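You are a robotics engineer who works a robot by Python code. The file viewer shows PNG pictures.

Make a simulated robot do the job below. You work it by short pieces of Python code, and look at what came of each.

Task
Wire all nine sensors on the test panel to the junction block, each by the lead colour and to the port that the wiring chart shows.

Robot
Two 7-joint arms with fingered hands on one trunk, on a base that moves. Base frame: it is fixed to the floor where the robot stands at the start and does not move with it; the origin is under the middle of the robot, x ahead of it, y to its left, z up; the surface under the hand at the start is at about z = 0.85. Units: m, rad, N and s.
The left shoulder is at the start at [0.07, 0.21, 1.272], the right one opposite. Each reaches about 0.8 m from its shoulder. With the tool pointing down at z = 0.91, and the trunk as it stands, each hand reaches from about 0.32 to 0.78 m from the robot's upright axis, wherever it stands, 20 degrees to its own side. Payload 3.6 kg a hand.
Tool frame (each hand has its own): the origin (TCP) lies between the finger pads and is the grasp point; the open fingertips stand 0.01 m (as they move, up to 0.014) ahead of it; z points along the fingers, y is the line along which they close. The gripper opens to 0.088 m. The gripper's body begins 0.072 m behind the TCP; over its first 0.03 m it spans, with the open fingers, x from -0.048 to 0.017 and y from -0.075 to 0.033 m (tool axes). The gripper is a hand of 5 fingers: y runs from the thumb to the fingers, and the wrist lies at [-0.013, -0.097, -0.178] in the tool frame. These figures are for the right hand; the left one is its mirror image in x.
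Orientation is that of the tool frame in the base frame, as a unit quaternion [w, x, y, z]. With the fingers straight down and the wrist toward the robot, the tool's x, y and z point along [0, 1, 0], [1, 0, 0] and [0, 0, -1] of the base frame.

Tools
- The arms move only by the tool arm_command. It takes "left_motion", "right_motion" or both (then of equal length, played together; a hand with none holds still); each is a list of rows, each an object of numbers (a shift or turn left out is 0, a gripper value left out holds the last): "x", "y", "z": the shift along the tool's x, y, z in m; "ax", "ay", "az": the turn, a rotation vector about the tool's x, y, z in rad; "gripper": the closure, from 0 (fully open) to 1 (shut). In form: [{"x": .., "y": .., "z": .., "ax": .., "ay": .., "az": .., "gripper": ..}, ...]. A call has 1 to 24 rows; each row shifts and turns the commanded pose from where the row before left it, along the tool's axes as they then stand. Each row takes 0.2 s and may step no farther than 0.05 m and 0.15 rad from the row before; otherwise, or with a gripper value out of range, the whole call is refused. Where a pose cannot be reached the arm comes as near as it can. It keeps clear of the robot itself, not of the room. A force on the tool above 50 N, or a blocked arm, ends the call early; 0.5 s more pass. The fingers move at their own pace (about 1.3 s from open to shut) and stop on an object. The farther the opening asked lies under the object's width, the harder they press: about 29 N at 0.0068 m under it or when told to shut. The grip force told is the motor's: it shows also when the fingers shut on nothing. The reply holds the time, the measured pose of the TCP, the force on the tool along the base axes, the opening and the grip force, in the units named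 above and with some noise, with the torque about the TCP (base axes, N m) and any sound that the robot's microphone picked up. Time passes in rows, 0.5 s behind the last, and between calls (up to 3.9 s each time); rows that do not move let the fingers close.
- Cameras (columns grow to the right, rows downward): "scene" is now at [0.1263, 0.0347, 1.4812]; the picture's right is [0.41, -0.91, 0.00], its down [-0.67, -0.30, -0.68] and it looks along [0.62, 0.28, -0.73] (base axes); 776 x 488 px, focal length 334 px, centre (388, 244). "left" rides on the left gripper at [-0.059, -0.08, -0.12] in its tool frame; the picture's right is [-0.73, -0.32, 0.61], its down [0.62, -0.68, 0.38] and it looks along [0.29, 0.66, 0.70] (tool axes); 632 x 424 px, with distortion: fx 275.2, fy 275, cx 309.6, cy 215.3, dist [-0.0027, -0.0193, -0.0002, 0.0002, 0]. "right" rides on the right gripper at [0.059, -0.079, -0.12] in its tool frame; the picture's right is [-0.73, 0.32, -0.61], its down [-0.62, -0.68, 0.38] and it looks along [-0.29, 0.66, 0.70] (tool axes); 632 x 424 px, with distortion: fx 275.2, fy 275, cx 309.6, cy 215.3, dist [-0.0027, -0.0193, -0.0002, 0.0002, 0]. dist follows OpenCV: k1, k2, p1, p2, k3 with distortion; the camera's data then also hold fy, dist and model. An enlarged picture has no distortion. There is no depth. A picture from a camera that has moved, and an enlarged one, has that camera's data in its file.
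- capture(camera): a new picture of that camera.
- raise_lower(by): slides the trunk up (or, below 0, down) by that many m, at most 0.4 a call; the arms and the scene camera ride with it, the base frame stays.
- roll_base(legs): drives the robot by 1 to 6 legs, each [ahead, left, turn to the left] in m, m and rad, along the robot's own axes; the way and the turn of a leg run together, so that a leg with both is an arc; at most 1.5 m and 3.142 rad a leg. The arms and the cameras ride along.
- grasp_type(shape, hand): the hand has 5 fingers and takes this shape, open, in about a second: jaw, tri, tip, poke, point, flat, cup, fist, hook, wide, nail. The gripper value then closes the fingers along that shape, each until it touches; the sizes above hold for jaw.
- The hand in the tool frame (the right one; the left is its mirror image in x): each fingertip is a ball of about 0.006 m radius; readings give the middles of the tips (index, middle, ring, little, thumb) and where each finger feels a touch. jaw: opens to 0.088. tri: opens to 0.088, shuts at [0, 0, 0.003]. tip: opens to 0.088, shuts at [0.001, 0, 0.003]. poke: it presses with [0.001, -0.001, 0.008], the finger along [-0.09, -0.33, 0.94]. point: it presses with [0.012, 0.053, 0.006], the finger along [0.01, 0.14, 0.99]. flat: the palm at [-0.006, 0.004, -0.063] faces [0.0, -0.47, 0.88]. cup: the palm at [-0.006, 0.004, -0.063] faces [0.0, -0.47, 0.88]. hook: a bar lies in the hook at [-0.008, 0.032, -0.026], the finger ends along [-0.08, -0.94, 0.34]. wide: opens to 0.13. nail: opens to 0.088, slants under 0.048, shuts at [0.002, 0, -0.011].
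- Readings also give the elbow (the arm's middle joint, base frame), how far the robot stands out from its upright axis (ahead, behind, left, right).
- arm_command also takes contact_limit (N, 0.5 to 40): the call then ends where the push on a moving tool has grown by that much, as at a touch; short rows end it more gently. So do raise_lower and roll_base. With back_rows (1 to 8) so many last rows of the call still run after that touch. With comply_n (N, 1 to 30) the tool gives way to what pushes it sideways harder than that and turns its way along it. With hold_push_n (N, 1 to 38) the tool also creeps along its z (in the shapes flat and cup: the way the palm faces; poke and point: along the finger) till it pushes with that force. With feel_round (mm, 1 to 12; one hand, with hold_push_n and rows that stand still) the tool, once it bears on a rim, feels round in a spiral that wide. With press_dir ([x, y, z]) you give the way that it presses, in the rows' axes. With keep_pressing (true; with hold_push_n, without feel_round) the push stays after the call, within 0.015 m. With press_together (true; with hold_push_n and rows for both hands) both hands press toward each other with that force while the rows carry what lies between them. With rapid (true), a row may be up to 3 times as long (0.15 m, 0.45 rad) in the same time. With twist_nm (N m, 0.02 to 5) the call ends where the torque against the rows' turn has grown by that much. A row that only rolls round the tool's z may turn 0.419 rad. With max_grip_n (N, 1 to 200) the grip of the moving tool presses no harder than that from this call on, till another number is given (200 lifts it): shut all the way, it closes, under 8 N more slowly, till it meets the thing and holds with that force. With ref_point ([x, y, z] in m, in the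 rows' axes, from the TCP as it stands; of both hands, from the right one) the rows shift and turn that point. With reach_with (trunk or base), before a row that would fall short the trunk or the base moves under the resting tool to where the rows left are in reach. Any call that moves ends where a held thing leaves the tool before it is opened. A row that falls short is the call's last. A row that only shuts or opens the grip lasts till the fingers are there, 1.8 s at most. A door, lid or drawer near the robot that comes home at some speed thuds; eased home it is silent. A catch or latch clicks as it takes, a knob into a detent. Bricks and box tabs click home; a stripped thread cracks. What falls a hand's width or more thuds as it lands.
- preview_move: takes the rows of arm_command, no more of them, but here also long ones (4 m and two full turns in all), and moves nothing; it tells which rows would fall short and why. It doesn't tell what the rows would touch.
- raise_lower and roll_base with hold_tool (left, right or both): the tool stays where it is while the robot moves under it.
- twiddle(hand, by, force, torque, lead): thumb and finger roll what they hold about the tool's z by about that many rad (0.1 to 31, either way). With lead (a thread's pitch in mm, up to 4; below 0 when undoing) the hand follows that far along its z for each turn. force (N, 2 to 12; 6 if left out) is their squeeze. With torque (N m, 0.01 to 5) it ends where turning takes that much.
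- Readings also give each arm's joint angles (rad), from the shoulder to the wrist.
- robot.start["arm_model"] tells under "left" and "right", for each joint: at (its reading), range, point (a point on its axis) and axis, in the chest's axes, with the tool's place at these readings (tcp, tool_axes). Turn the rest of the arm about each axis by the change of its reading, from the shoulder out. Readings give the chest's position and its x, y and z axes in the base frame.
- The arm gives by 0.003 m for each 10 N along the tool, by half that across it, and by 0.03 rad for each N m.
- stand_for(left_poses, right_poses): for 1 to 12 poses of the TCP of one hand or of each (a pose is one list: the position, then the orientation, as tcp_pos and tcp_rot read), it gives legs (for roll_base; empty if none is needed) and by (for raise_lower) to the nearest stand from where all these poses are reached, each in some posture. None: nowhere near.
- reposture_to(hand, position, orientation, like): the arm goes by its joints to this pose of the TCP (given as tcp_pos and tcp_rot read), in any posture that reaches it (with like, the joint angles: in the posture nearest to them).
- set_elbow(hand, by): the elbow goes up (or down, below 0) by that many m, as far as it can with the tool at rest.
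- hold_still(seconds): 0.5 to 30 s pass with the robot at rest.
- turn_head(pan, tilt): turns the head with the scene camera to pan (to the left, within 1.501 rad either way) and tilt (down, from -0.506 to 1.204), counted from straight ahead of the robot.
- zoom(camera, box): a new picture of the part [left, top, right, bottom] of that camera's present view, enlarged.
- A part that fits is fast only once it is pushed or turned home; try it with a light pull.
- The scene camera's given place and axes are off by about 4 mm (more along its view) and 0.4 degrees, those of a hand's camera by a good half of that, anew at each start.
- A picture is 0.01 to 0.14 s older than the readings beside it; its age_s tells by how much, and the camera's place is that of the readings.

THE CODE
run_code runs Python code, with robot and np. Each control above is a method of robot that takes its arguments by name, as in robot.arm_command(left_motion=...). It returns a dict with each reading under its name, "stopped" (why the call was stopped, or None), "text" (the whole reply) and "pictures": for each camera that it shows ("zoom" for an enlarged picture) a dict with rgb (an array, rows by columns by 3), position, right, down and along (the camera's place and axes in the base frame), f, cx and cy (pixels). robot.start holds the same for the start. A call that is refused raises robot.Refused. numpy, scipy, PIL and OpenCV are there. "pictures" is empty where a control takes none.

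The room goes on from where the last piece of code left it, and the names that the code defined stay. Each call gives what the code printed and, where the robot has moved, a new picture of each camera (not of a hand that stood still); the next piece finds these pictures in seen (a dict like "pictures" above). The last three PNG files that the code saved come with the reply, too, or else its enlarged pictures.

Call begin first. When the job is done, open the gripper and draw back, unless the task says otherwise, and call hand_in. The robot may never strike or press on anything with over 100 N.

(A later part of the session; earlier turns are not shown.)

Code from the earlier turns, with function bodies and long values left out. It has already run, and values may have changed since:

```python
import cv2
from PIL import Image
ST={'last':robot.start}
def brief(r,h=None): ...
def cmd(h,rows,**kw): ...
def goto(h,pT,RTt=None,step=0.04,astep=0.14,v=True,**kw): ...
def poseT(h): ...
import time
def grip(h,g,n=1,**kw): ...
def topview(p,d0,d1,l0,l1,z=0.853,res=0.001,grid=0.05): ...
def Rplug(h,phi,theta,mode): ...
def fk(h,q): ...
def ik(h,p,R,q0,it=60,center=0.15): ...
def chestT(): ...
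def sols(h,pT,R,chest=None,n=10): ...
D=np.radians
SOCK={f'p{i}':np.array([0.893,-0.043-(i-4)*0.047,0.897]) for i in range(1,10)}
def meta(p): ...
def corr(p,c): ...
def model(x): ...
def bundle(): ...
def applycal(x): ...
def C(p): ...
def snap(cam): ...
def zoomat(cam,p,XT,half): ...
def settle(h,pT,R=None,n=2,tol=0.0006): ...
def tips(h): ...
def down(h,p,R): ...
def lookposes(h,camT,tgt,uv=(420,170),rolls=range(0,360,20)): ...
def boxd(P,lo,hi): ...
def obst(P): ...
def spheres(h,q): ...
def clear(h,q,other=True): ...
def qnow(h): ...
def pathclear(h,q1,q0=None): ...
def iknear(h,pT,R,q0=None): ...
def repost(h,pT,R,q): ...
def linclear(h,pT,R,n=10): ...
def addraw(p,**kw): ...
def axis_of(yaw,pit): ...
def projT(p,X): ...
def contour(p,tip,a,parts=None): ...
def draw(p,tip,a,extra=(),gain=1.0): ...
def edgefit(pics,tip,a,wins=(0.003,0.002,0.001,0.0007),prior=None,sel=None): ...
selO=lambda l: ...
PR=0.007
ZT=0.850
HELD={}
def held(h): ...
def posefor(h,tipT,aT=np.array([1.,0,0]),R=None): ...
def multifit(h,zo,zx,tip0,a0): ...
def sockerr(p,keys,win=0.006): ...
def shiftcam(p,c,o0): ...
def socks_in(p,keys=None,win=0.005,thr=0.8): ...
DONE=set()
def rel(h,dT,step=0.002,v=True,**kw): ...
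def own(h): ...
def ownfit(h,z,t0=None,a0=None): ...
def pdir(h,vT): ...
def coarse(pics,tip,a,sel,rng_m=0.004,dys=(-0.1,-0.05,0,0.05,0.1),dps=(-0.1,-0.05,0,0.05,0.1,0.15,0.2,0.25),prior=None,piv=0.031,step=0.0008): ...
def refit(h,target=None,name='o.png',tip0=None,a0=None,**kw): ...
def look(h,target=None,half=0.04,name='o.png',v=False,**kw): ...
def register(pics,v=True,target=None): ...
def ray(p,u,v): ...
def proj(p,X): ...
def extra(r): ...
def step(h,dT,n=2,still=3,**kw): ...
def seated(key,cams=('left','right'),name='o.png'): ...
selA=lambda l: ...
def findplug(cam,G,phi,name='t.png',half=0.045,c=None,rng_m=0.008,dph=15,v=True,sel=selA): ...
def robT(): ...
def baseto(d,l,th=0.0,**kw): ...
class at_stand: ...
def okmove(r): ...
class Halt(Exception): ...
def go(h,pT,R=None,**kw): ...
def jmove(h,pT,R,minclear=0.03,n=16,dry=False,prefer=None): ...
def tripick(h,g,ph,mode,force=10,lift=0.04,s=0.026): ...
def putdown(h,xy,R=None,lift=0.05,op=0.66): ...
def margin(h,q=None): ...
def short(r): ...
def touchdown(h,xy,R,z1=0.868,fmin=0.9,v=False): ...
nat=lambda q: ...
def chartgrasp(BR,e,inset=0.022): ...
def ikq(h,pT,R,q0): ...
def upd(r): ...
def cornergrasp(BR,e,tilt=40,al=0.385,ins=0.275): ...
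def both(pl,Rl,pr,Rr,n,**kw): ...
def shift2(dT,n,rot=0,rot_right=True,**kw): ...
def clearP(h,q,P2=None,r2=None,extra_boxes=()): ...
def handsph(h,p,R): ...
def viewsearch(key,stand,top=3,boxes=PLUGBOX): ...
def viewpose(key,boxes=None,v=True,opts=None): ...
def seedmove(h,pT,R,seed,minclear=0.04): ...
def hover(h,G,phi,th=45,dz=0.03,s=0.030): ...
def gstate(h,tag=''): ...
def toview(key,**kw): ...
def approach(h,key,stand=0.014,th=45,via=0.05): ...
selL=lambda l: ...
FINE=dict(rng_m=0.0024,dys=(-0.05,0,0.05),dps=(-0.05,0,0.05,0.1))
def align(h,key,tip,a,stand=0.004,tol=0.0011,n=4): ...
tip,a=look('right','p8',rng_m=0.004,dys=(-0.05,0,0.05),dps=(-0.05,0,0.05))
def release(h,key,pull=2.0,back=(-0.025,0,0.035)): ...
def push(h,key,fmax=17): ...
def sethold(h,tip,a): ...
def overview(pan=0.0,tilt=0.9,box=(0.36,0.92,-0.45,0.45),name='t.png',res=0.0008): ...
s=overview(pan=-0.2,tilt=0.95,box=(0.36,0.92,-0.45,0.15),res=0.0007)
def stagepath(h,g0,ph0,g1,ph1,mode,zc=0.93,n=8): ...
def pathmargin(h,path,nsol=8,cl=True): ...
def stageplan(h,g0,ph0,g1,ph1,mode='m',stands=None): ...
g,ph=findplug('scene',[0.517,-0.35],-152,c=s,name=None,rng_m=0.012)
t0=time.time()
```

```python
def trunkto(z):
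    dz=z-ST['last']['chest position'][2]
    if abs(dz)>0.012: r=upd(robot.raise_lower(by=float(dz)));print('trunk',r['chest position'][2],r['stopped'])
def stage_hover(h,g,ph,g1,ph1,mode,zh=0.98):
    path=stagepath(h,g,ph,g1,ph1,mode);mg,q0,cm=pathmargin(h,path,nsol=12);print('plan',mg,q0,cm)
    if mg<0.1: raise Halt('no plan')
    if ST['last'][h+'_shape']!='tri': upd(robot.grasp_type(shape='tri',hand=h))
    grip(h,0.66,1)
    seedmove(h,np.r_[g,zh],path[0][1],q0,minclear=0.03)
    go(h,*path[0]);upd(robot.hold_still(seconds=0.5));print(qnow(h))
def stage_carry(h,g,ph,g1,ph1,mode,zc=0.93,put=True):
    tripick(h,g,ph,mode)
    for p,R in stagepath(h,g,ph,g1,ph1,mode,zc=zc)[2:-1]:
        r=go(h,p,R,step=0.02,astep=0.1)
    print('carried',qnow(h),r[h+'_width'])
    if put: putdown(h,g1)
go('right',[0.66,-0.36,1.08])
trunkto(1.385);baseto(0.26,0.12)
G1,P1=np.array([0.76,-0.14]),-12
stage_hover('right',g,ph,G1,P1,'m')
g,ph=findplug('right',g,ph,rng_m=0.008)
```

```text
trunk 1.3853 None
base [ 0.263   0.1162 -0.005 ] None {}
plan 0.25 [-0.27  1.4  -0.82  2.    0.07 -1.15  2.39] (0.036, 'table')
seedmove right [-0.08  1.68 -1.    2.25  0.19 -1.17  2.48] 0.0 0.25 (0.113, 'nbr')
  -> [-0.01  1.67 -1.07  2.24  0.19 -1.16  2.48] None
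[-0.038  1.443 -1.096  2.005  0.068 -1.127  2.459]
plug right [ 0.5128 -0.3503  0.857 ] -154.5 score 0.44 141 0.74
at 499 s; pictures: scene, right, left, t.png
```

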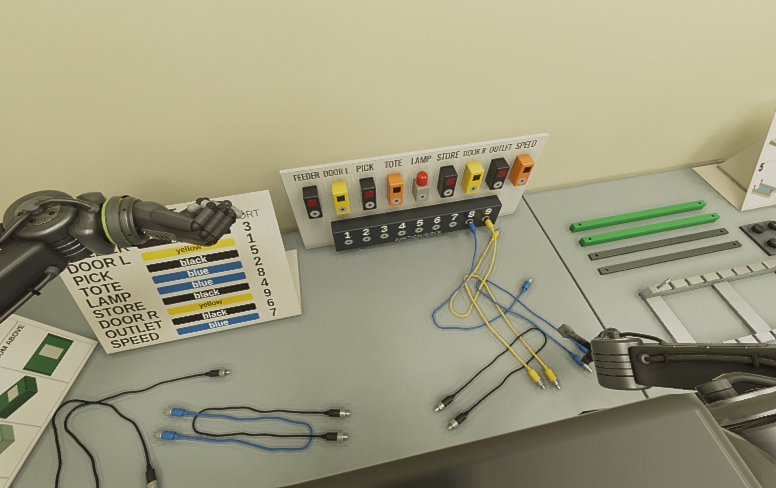

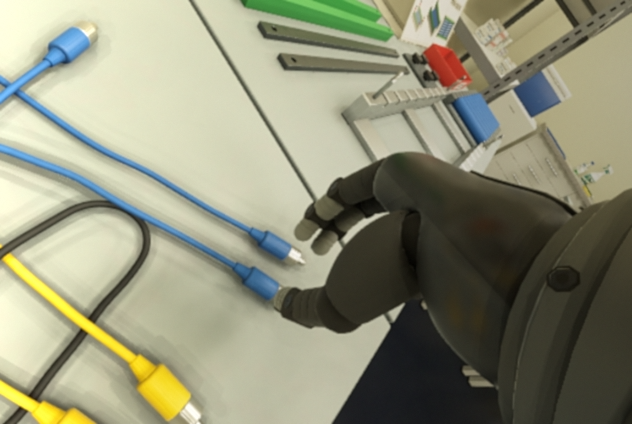

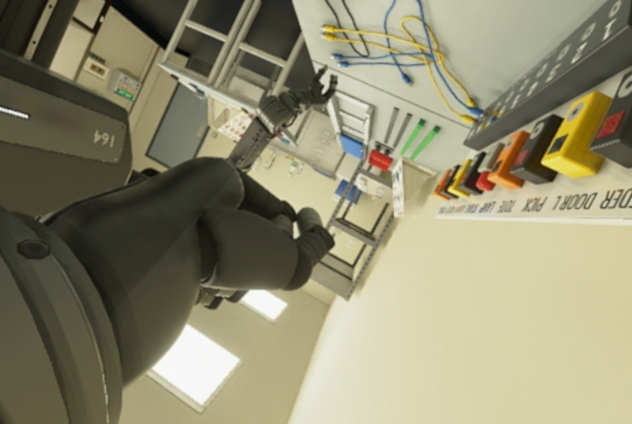

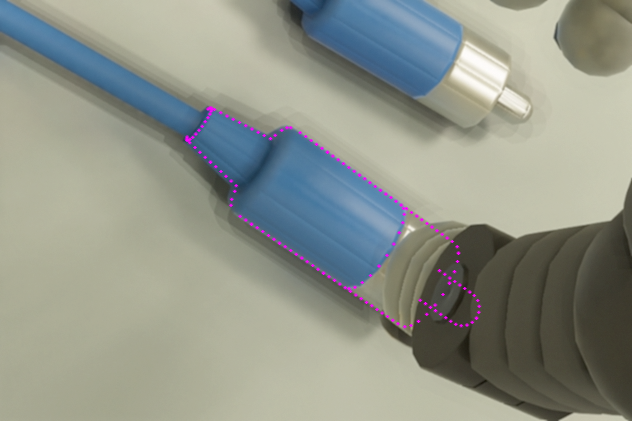

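```python
grip('right',0.745,2)
stage_carry('right',g,ph,G1,P1,'m',zc=0.95,put=False)
upd(robot.hold_still(seconds=1))
```

```text
t=507.7 stop=stopped in row 4 (right hand): the held thing left the tool; the commanded pose is now the measured one
 right T=[ 0.5078 -0.3515  0.8807] F=[ 0.7  0.1 -0.5] w=0.0 g=7.7 q=[-0.058, 1.37, -1.093, 1.916, 0.026, -1.105, 2.45]
  right joints allow a turn about the tool's z of: [1.047, -1.222]
  stopped in row 4 (right hand): the held thing left the tool; the commanded pose is now the measured one
Traceback (most recent call last):
  File "code92", line 3, in <module>
    stage_carry('right',g,ph,G1,P1,'m',zc=0.95,put=False)
    ~~~~~~~~~~~^^^^^^^^^^^^^^^^^^^^^^^^^^^^^^^^^^^^^^^^^^
  File "code91", line 13, in stage_carry
    tripick(h,g,ph,mode)
    ~~~~~~~^^^^^^^^^^^^^
  File "code62", line 11, in tripick
    go(h,[xy[0],xy[1],p[2]+lift],R,step=0.01);r=ST['last']
    ~~^^^^^^^^^^^^^^^^^^^^^^^^^^^^^^^^^^^^^^^
  File "code60", line 7, in go
    brief(r,h);raise Halt('move fell short')
               ^^^^^^^^^^^^^^^^^^^^^^^^^^^^^
Halt: move fell short
at 508 s; pictures: scene, right
```

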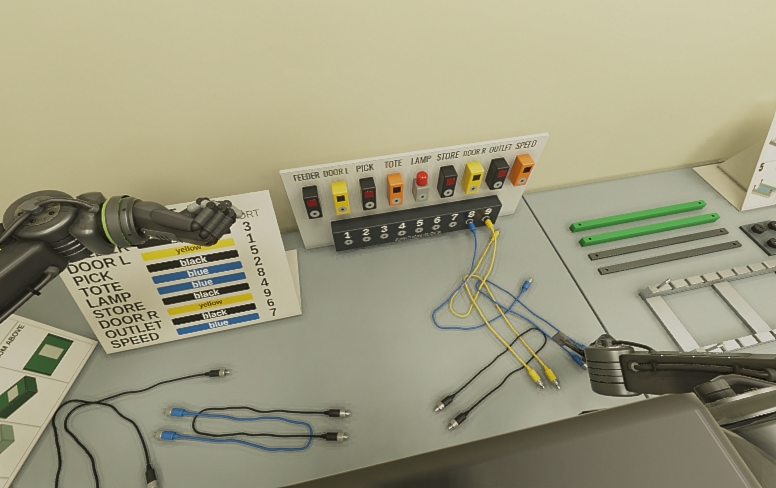

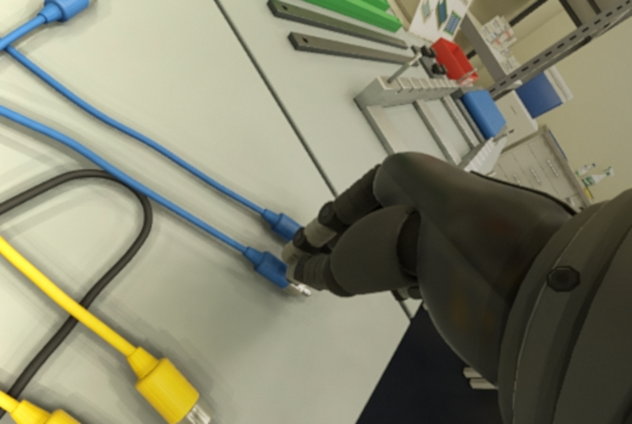

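```python
def tripick(h,g,ph,mode,force=8,lift=0.04,s=0.026,v=True):
    R=Rplug(h,D(ph),0,mode);xy=np.array(g)+axis_of(D(ph),0)[:2]*(0.030-s)
    go(h,[xy[0],xy[1],0.885],R);p=touchdown(h,xy,R,fmin=1.5)
    if v: print('down',p,ST['last'].get(h+'_touch'))
    r=cmd(h,[{}]*3,hold_push_n=4,press_dir=pdir(h,[0,0,-1]))
    r=cmd(h,[dict(gripper=1.0)]*4,hold_push_n=4,press_dir=pdir(h,[0,0,-1]),max_grip_n=force);p=poseT(h)[0]
    if v: print('shut',p,r[h+'_gripper_force'],r.get(h+'_touch'))
    go(h,p+[0,0,0.008],R,step=0.003);r=ST['last']
    if v: print('lift',r[h+'_gripper_force'],r.get(h+'_touch'),[r[h+'_fingertips'][i] for i in (0,1,4)])
    go(h,p+[0,0,lift],R,step=0.008);r=ST['last']
    if r[h+'_width']<0.003: raise Halt('nothing held')
grip('right',0.745,3)
go('right',[g[0],g[1],0.905]);upd(robot.hold_still(seconds=0.5))
g,ph=findplug('right',g,ph,rng_m=0.008)
stage_carry('right',g,ph,G1,P1,'m',zc=0.95,put=False)
upd(robot.hold_still(seconds=1))
```

```text
plug right [ 0.5138 -0.35    0.857 ] -152.0 score 0.43 135 0.79
down [ 0.5101 -0.3528  0.8636] [None, [-0.0074, 0.0293, 0.0003], None, None, None]
shut [ 0.5086 -0.3524  0.8634] 8.1 [[0.0082, 0.0044, 0.0033], [-0.0075, 0.0035, 0.0043], None, None, [0.0005, -0.0087, 0.0046]]
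lift 7.6 [[0.0074, 0.0041, 0.0034], [-0.0087, 0.0045, 0.004], None, None, [-0.0007, -0.0094, 0.0042]] [[0.0081, 0.0079, 0.0032], [-0.0069, 0.0078, 0.0034], [0.0004, -0.0111, 0.0023]]
carried [ 0.845  0.899 -1.285  1.306  1.895 -0.885 -1.318] 0.0091
at 536 s; pictures: scene, right, t.png
```

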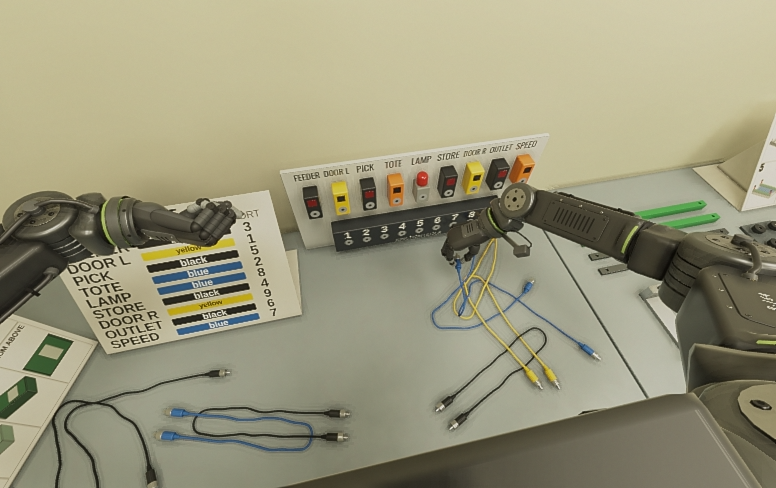

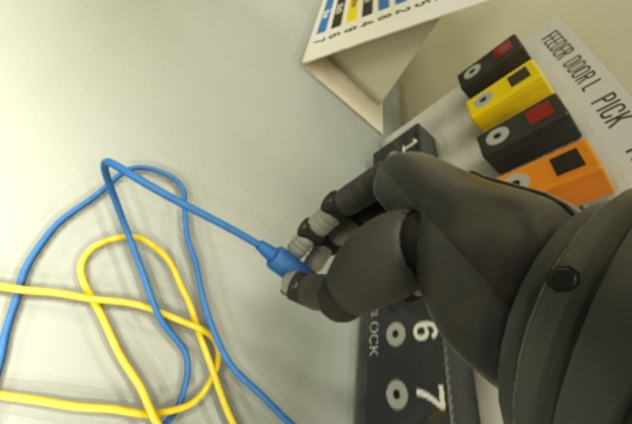

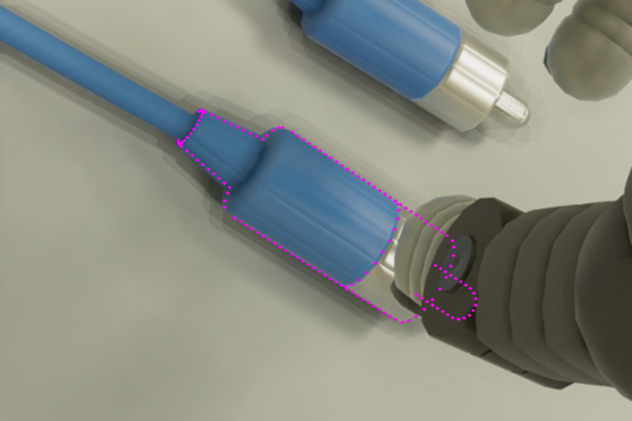

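```python
def putdown(h,xy,R=None,lift=0.05,op=0.66):
    R=poseT(h)[1] if R is None else R
    go(h,[xy[0],xy[1],0.875],R,step=0.015)
    r=goto(h,[xy[0],xy[1],0.859],R,step=0.003,contact_limit=3,v=False);p=poseT(h)[0]
    grip(h,op,3);go(h,p+[0,0,lift],R,step=0.015);print('put at',p.round(3))
putdown('right',G1);upd(robot.hold_still(seconds=1))
c=snap('right');Image.fromarray(topview(c,0.62,0.86,-0.26,-0.02,z=ZT+PR,res=0.0004,grid=0.02)).save('t.png')
```

```text
put at [ 0.759 -0.14   0.866]
at 544 s; pictures: scene, right, t.png
```

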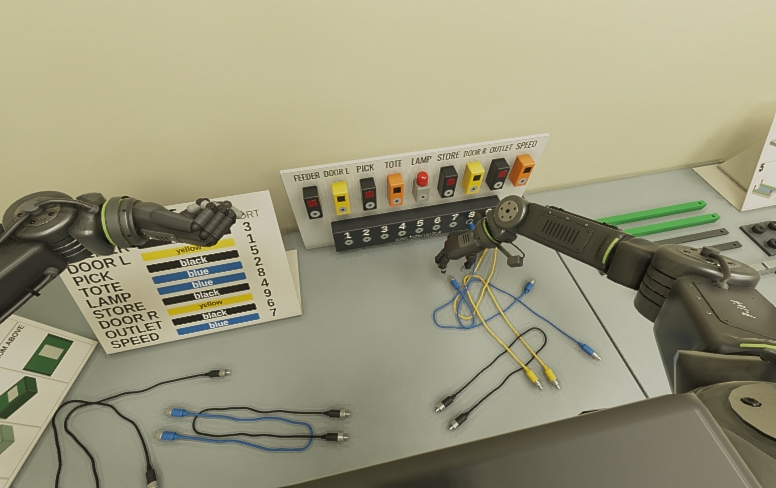

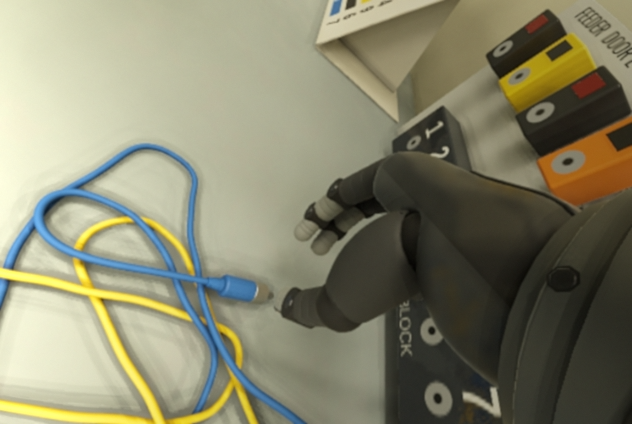

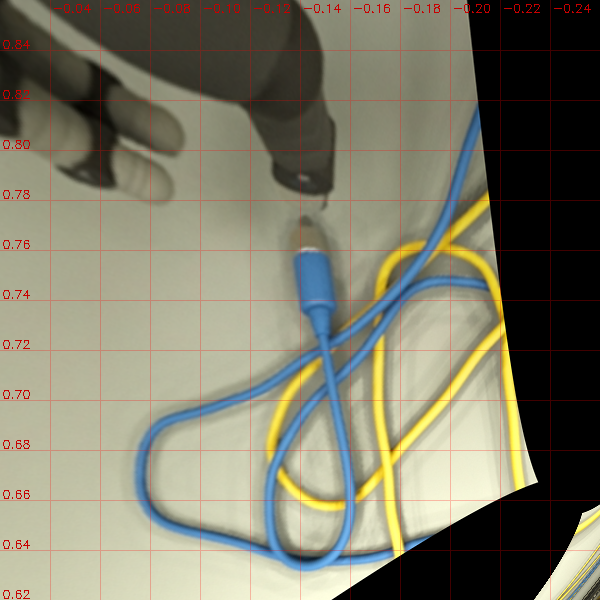

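```python
g,ph=findplug('right',[0.747,-0.146],8,c=c,name=None,rng_m=0.008)
go('right',[0.72,-0.2,1.0],Rplug('right',0,D(20),'m'))
upd(robot.grasp_type(shape='tip',hand='right'));grip('right',0.72,1)
def workstand(l,d=0.24,z=1.30):
    c=robT()
    if abs(c[0]-d)>0.03 or abs(c[1]-l)>0.03: baseto(d,l)
    trunkto(z)
go('right',[0.70,-0.1,1.08],Rplug('right',0,D(30),'m'));print(clear('left',qnow('left')))
go('left',[0.72,0.24,1.27])
workstand(0.0);print(qnow('right'),qnow('left'))
print(linclear('right',[g[0],g[1],0.92],Rplug('right',D(ph),D(45),'m')))
```

```text
plug right [ 0.747  -0.1461  0.857 ] 8.7 score 0.41 146 0.75
(0.138, 'chart')
base [ 0.2384 -0.0003 -0.004 ] None {}
trunk 1.3012 None
[ 0.707  1.312 -1.133  2.138  1.393 -0.553 -1.068] [ 0.745  1.213 -0.892  2.016 -0.492  0.815 -0.253]
((0.082, 'table'), np.float64(0.4), np.float64(0.0), array([ 0.53,  0.9 , -1.01,  1.78,  1.34, -0.45, -1.52]))
at 554 s; pictures: scene, right, left, 670_zoom.png
```

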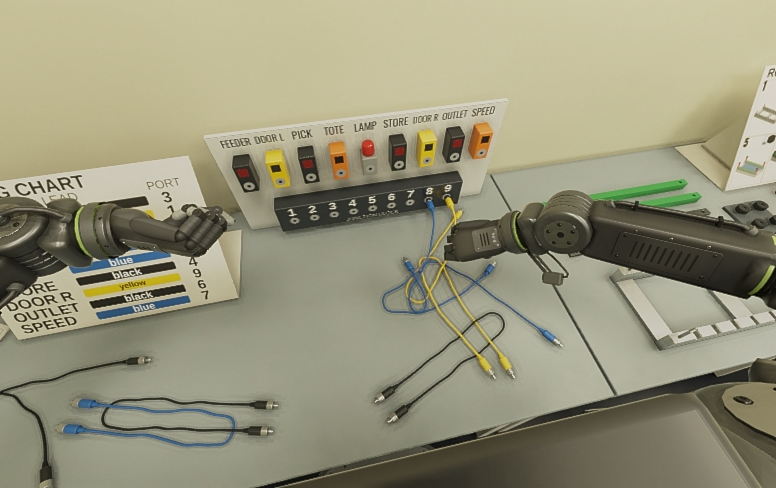

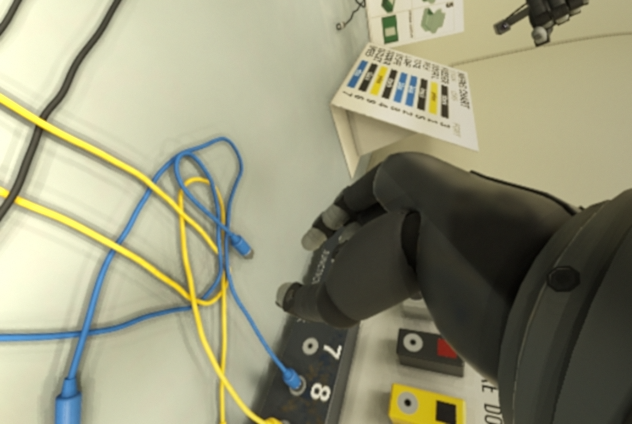

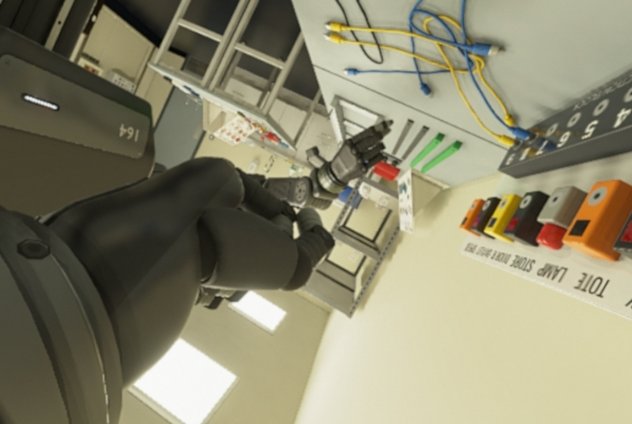

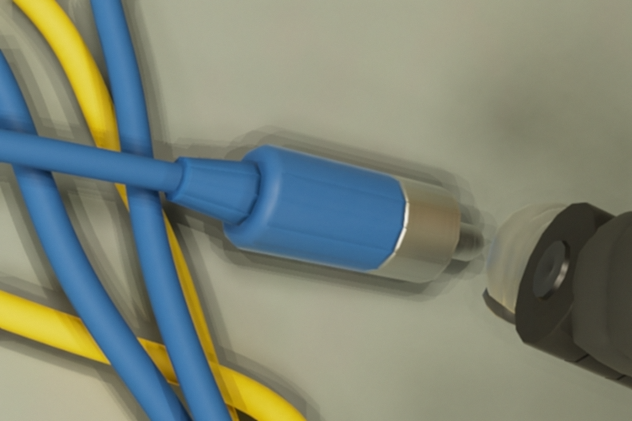

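```python
def pick45(h,g,ph,th=45,force=13,op=0.72,refine=True,s=0.030):
    if ST['last'][h+'_shape']!='tip': upd(robot.grasp_type(shape='tip',hand=h))
    grip(h,op,1)
    p,R=hover(h,g,ph,th,dz=0.035,s=s)
    if refine:
        upd(robot.hold_still(seconds=0.5));g2,ph2=findplug(h,g,ph,rng_m=0.006,dph=9,name='t.png')
        if ST['fscore']<0.25: raise Halt('weak fit')
        g,ph=g2,ph2
    p,R=hover(h,g,ph,th,dz=0.018,s=s)
    p0=touchdown(h,p[:2],R,fmin=1.2);t=ST['last'].get(h+'_touch');print('down',p0.round(4),((p0-p)[:2]*1000).round(1),t and [t[0],t[4]])
    if p0[2]>0.8622: raise Halt('tips rest on something')
    cmd(h,[dict(gripper=1.0)]*4,hold_push_n=2,press_dir=pdir(h,[0,0,-1]),max_grip_n=force);gstate(h,'shut')
    a=axis_of(D(ph),0);sethold(h,np.r_[g,ZT+PR]+a*0.03,a)
    p,R=poseT(h);go(h,p+[0,0,0.010],R,step=0.003);gstate(h,'lift')
    if ST['last'][h+'_width']<0.003: raise Halt('nothing held')
    return g,ph
go('right',[g[0],g[1],0.94],Rplug('right',D(ph),D(45),'m'))
pick45('right',g,ph)
approach('right','p7')
toview('p7');upd(robot.hold_still(seconds=1.0))
tip,a=look('right','p7',v=True)
```

```text
plug right [ 0.7428 -0.1464  0.857 ] 3.7 score 0.4 138 0.72
down [ 0.7408 -0.148   0.8626] [ 0.1 -1.5] None
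Traceback (most recent call last):
  File "code96", line 19, in <module>
    pick45('right',g,ph)
    ~~~~~~^^^^^^^^^^^^^^
  File "code96", line 12, in pick45
    if p0[2]>0.8622: raise Halt('tips rest on something')
                     ^^^^^^^^^^^^^^^^^^^^^^^^^^^^^^^^^^^^
Halt: tips rest on something
at 562 s; pictures: scene, right, t.png
```

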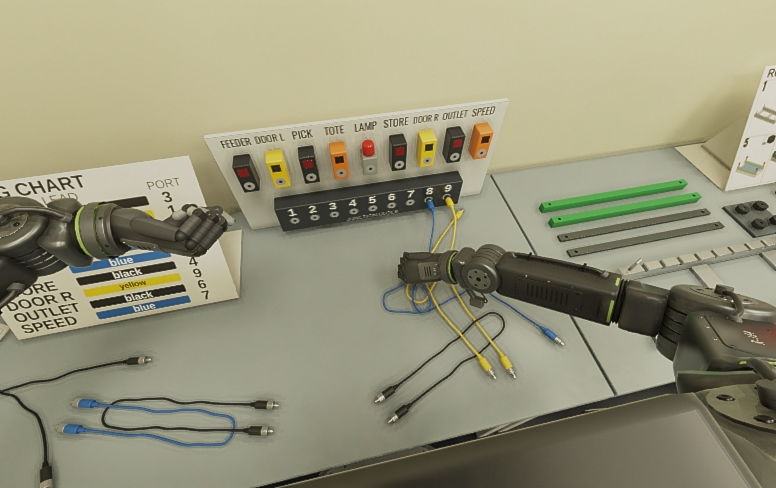

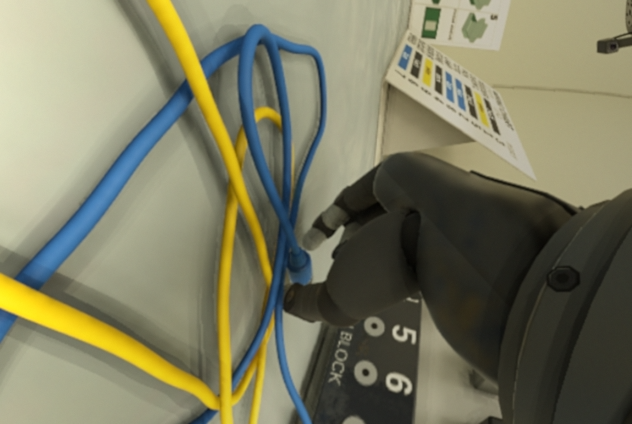

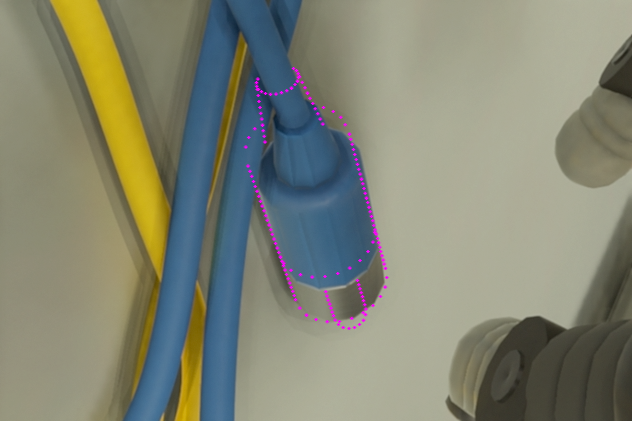

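```python
h='right'
rel(h,[0.004,0.001,0.0003],v=False)
cmd(h,[{}]*3,hold_push_n=2,press_dir=pdir(h,[0,0,-1]));gstate(h,'press')
cmd(h,[dict(gripper=1.0)]*4,hold_push_n=2,press_dir=pdir(h,[0,0,-1]),max_grip_n=13);gstate(h,'shut')
p,R=poseT(h);a=R@np.array([-0.707,0,0.707]);sethold(h,p+R@np.array([0,0,0.003])+a*0.03,a)
go(h,p+[0,0,0.012],R,step=0.003);gstate(h,'lift')
z=own(h);t,a,s=ownfit(h,z);print(s);Image.fromarray(draw(z,t,a,gain=1.4)).save('o.png')
```

```text
press z 0.8639 w 0.0294 g 0.1 tips [0.0016, 0.0182, 0.0033] [0.0011, -0.0187, 0.0022] touch None None
shut z 0.8612 w 0.01 g 12.8 tips [-0.0009, 0.0097, 0.0027] [-0.0007, -0.011, 0.0026] touch [-0.0011, 0.007, 0.0032] [0.0007, -0.007, 0.0018]
lift z 0.871 w 0.0101 g 13.5 tips [0.0008, 0.0098, 0.0027] [0.0012, -0.0111, 0.0019] touch [0.0, 0.0069, 0.0023] [0.0008, -0.0071, 0.0016]
s 0.60 G [ 3.5 -0.7  2.7] yaw 7.3 tilt 50.5 q 54 0.87
at 569 s; pictures: scene, right, o.png
```

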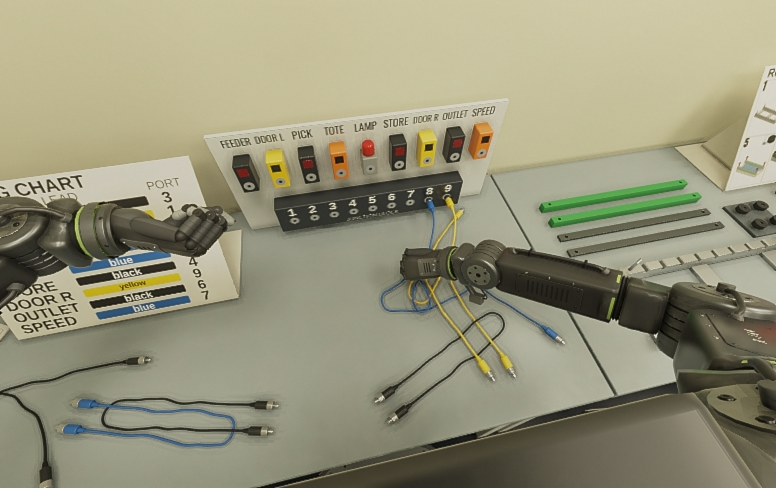

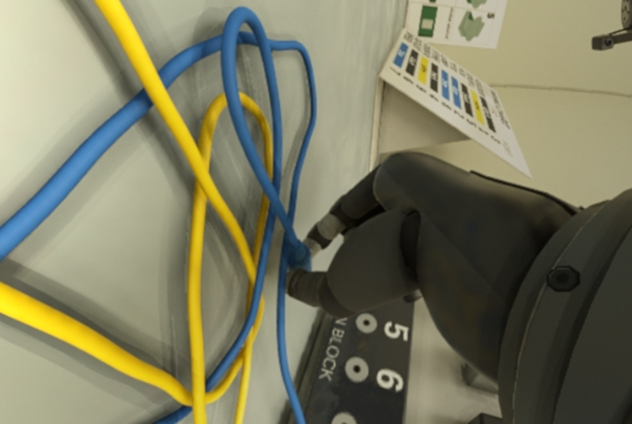

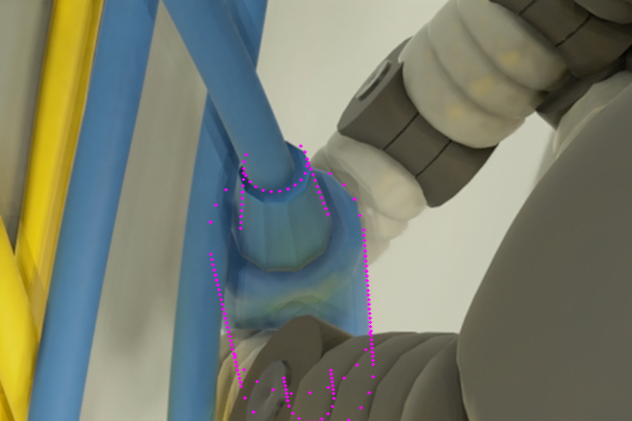

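```python
approach('right','p7',stand=0.016)
toview('p7');upd(robot.hold_still(seconds=1.0))
WIDE=dict(rng_m=0.005,dys=(-0.15,-0.075,0,0.075,0.15),dps=(-0.2,-0.13,-0.065,0,0.065,0.13,0.2),step=0.001)
tip,a=look('right','p7',v=True,**WIDE)
```

```text
at p7 z 0.9032 w 0.0101 g 12.3 tips [0.0008, 0.0098, 0.0027] [0.0012, -0.0111, 0.0019] touch [-0.0008, 0.0074, 0.0027] [0.0015, -0.0067, 0.0018]
view p7 (0.09, 0.24, 0.07) (480, 180) 120 [ 0.797 -0.095  1.009] [ 0.8  0.3 -1.1  1.2 -0.8  0.8 -0.4] 0.65 (0.045, 'box0')
 reg right ['p1', 'p2', 'p3', 'FEEDER', 'DOOR L', 'PICK'] [-0.3 -0.9 -0.2] [ 0.04  0.04 -0.01]
 reg left ['p5', 'p6', 'p7', 'LAMP', 'STORE', 'DOOR R', 'p7'] [-0.5  0.8 -0.1] [-0.01 -0.02 -0.12]
fit s=0.31 yaw,pitch [  8.  -11.2] 128 0.63 moved [-6.3  2.5 -7.8]
tip-socket mm [-21.6   1.5 -10. ]
at 578 s; pictures: scene, right, left, o.png
```

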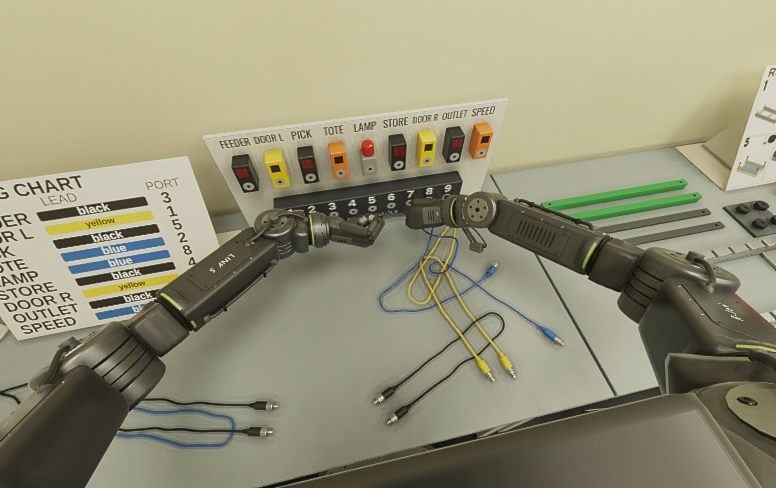

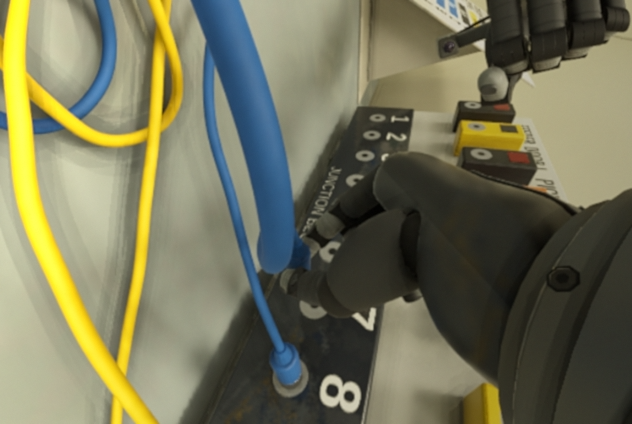

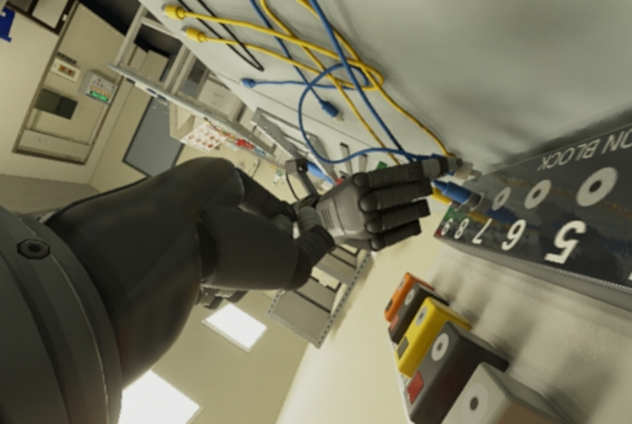

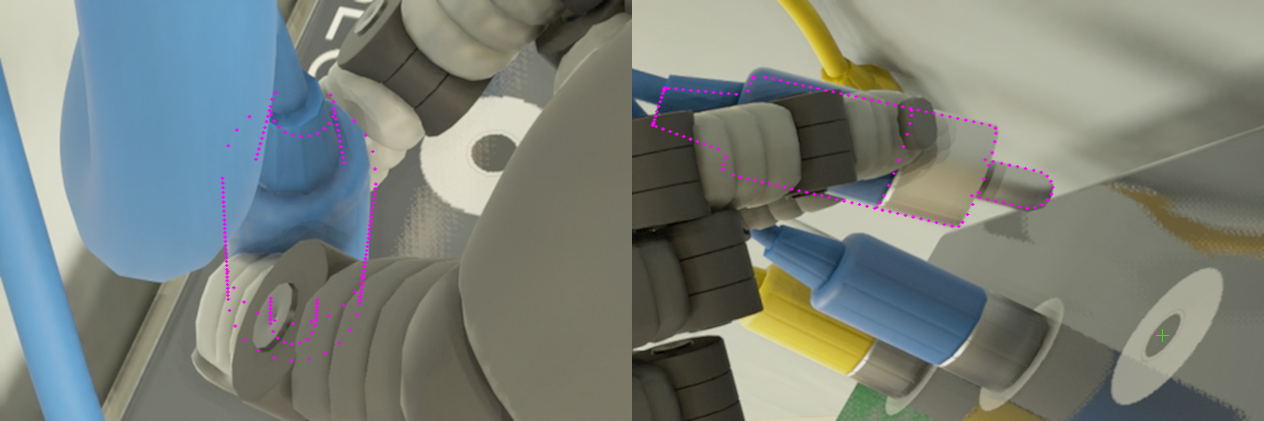

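```python
def realign(h,key,tip,a,stand=0.010,yawgain=0.6,**kw):
    sethold(h,tip,a)
    yaw=np.arctan2(a[1],a[0]);p,R=posefor(h,SOCK[key]-[stand,0,0],aT=axis_of(yaw*(1-yawgain),0))
    go(h,p,R,step=0.003,astep=0.04,contact_limit=4);upd(robot.hold_still(seconds=1.0));gstate(h)
    R=poseT(h)[1];print('theta',np.degrees(np.arctan2(R[0,2],-R[2,2])).round(1),clear(h,qnow(h)),round(margin(h),2))
    return look(h,key,**({**dict(rng_m=0.003,dys=(-0.07,0,0.07),dps=(-0.12,-0.06,0,0.06,0.12)),**kw}))
tip,a=realign('right','p7',tip,a)
```

```text
z 0.9085 w 0.0095 g 12.5 tips [0.0024, 0.0098, 0.0033] [0.0012, -0.0098, 0.0019] touch [0.0008, 0.0064, 0.0027] [0.0022, -0.007, 0.0016]
theta 56.1 (0.043, 'block') 1.11
fit s=0.59 yaw,pitch [2.8 3.1] 156 0.58 moved [-0.9 -1.4  1.1]
tip-socket mm [-9.5  0.5  1.8]
at 581 s; pictures: scene, right, o.png
```

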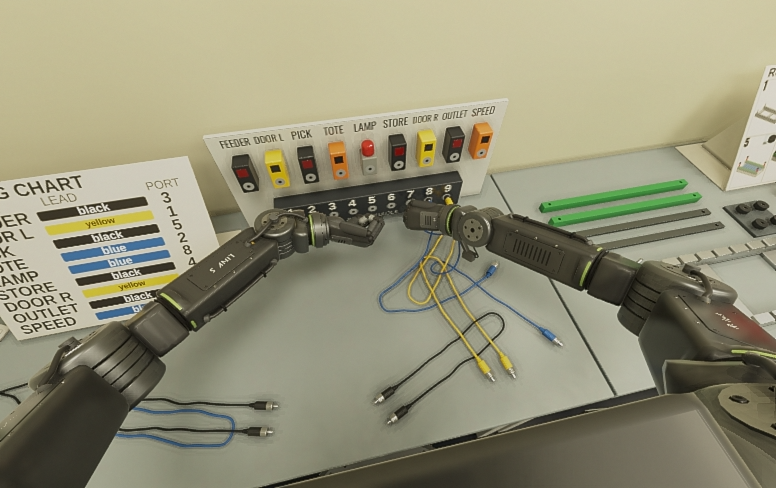

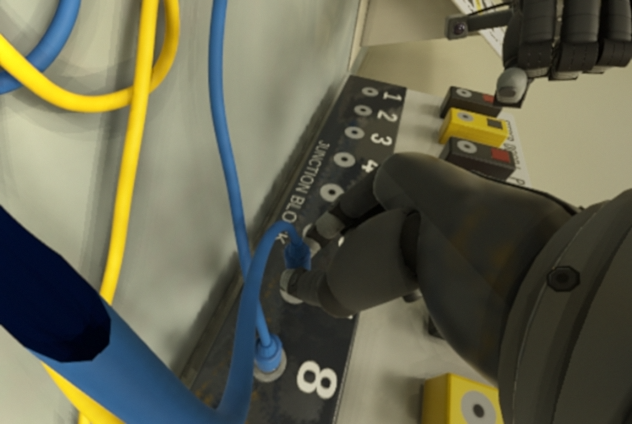

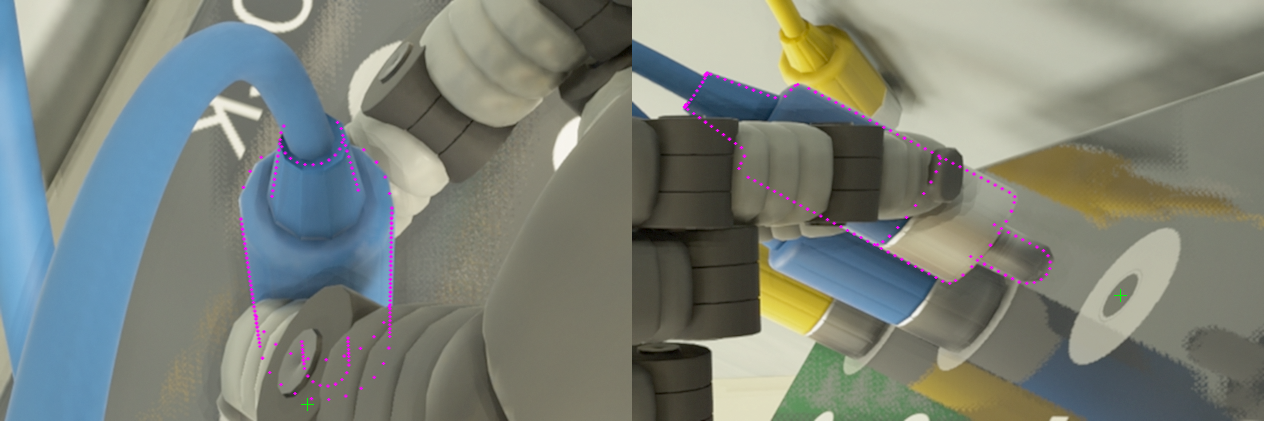

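```python
def align(h,key,tip,a,stand=0.004,tol=0.0013,n=4):
    for i in range(n):
        sethold(h,tip,a)
        yaw=np.arctan2(a[1],a[0]);pit=np.arcsin(a[2]);ang=np.degrees(np.hypot(yaw,pit))
        if ang>3.0: p,R=posefor(h,SOCK[key]-[stand,0,0],aT=axis_of(yaw*0.45,pit*0.1))
        else: p,R=poseT(h);p=p+SOCK[key]-[stand,0,0]-tip
        r=goto(h,p,R,step=0.002,astep=0.03,contact_limit=4,v=False)
        if r['stopped'] or short(r): brief(r,h);raise Halt('align stopped')
        upd(robot.hold_still(seconds=0.7))
        tip,a=look(h,key,**FINE)
        e=tip-SOCK[key]
        if np.hypot(e[1],e[2])<tol and np.degrees(np.arccos(a[0]))<5: break
    else:
        if np.hypot(e[1],e[2])>0.002: raise Halt('not aligned')
    sethold(h,tip,a);return tip,a
def finish(h,key,tip,a):
    tip,a=align(h,key,tip,a)
    if push(h,key): release(h,key)
    else: print('NO SNAP')
finish('right','p7',tip,a)
```

```text
fit s=0.56 yaw,pitch [ 0.4 -0.3] 154 0.5 moved [ 0.8  1.5 -1. ]
tip-socket mm [-2.9  0.4 -0.9]
fit s=0.50 yaw,pitch [ 0.4 -1.2] 156 0.6 moved [-1.1 -0.2 -0.5]
tip-socket mm [4.  0.8 0. ]
fit s=0.47 yaw,pitch [3.  1.3] 139 0.67 moved [-0.8  1.8  1.4]
tip-socket mm [5.4 2.3 0.7]
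push [(1.5, -1.2, 12.5), (2.3, -2.5, 12.9), (4.3, -4.3, 13.2), (5.1, -6.3, 13.0), (4.9, -7.9, 12.6), (6.2, -11.2, 12.9), (7.5, -9.6, 13.1, 'snap')] Flat [0.4 0.2] snap True
pull [[-6.1, 0.1, -0.4], [-0.9, 0.9, -1.6], [2.4, 0.1, -0.9]] None
seated p7 depth mm [ 8.8 -0.1  0.1] [ 1.8 -1. ] 255 0.64
at 601 s; pictures: scene, right, o.png, o1.png, o2.png
```

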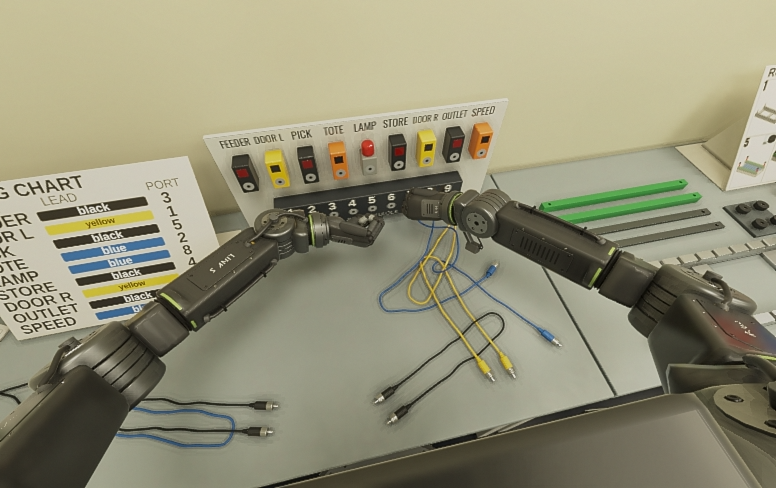

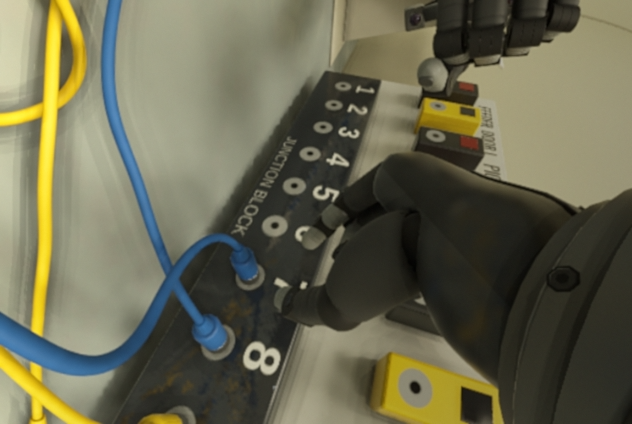

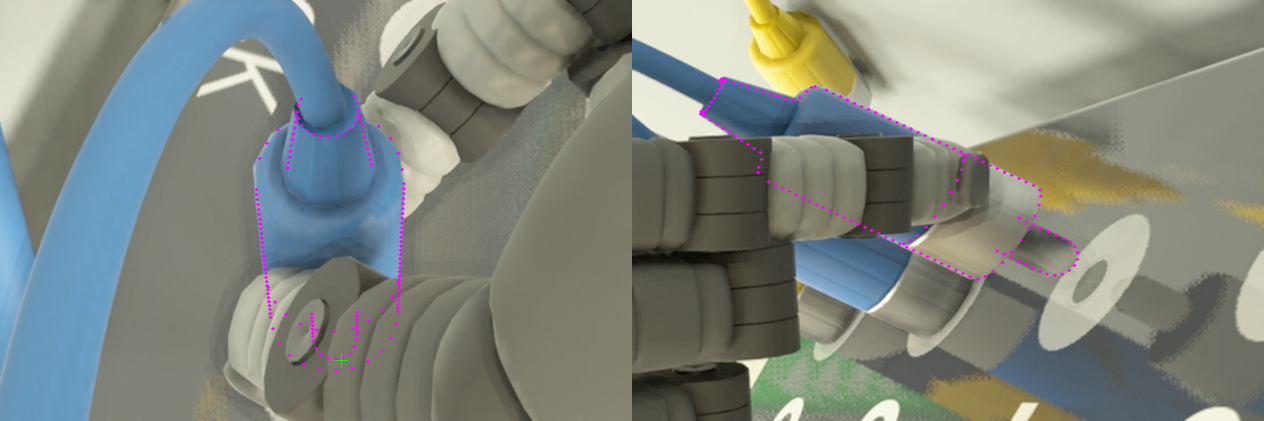

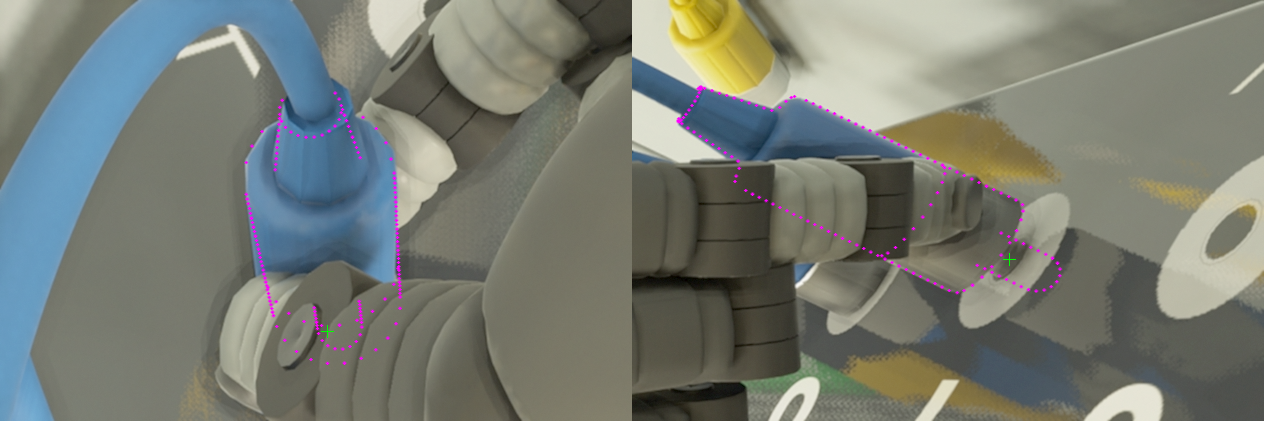

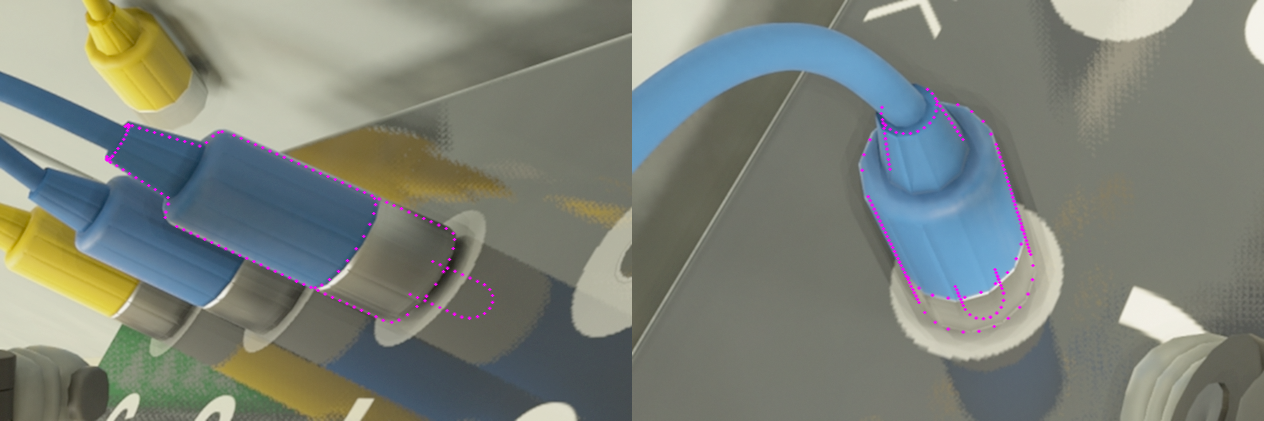

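```python
def rest():
    p,R=poseT('right');go('right',[p[0]-0.02,p[1],max(p[2],1.0)+0.04],R,step=0.02)
    p,R=poseT('left');go('left',[min(p[0],0.76),max(p[1],0.1),1.17],R)
    go('right',[0.74,-0.36,1.12],Rplug('right',0,D(35),'m'))
rest()
s=overview(pan=-0.2,tilt=0.95,box=(0.36,0.92,-0.45,0.15),res=0.0007)
g,ph=findplug('scene',[0.505,-0.243],-165,c=s,name=None,rng_m=0.012);ph%=360
print('L i');stageplan('left',g,ph,[0.52,0.02],100,'i',[(d,l,1.39) for d in (0.1,0.23) for l in (-0.06,0.1)])
print('R i');stageplan('right',g,ph,[0.6,0.02],75,'i',[(d,l,1.39) for d in (0.18,0.28) for l in (-0.06,0.14)])
```

```text
plug scene [ 0.5008 -0.2319  0.857 ] -162.1 score 0.51 160 0.81
L i
(0.1, -0.06, 1.39) (0.02, array([ 0.42, -0.1 , -0.98,  1.21, -2.61,  0.93,  2.75]), (0.036, 'table'))
(0.1, 0.1, 1.39) (-1, None, None)
(0.23, -0.06, 1.39) (0.16, array([ 0.4 ,  0.09, -1.42,  1.6 ,  0.31, -0.93,  0.18]), (0.036, 'table'))
(0.23, 0.1, 1.39) (-1, None, None)
R i
(0.18, -0.06, 1.39) (0.02, array([ 0.54,  0.94, -1.27,  1.75,  1.58, -0.9 , -1.4 ]), (0.036, 'table'))
(0.18, 0.14, 1.39) (0.06, array([ 0.38,  1.17, -1.03,  1.41,  1.96, -1.12, -2.05]), (0.036, 'table'))
(0.28, -0.06, 1.39) (0.1, array([ 0.2 ,  1.07, -1.13,  2.02,  1.33, -0.82, -1.26]), (0.036, 'table'))
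(0.28, 0.14, 1.39) (0.21, array([-0.24,  1.33, -0.61,  1.69,  1.94, -0.95, -2.08]), (0.036, 'table'))
at 606 s; pictures: scene, right, left, t.png
```

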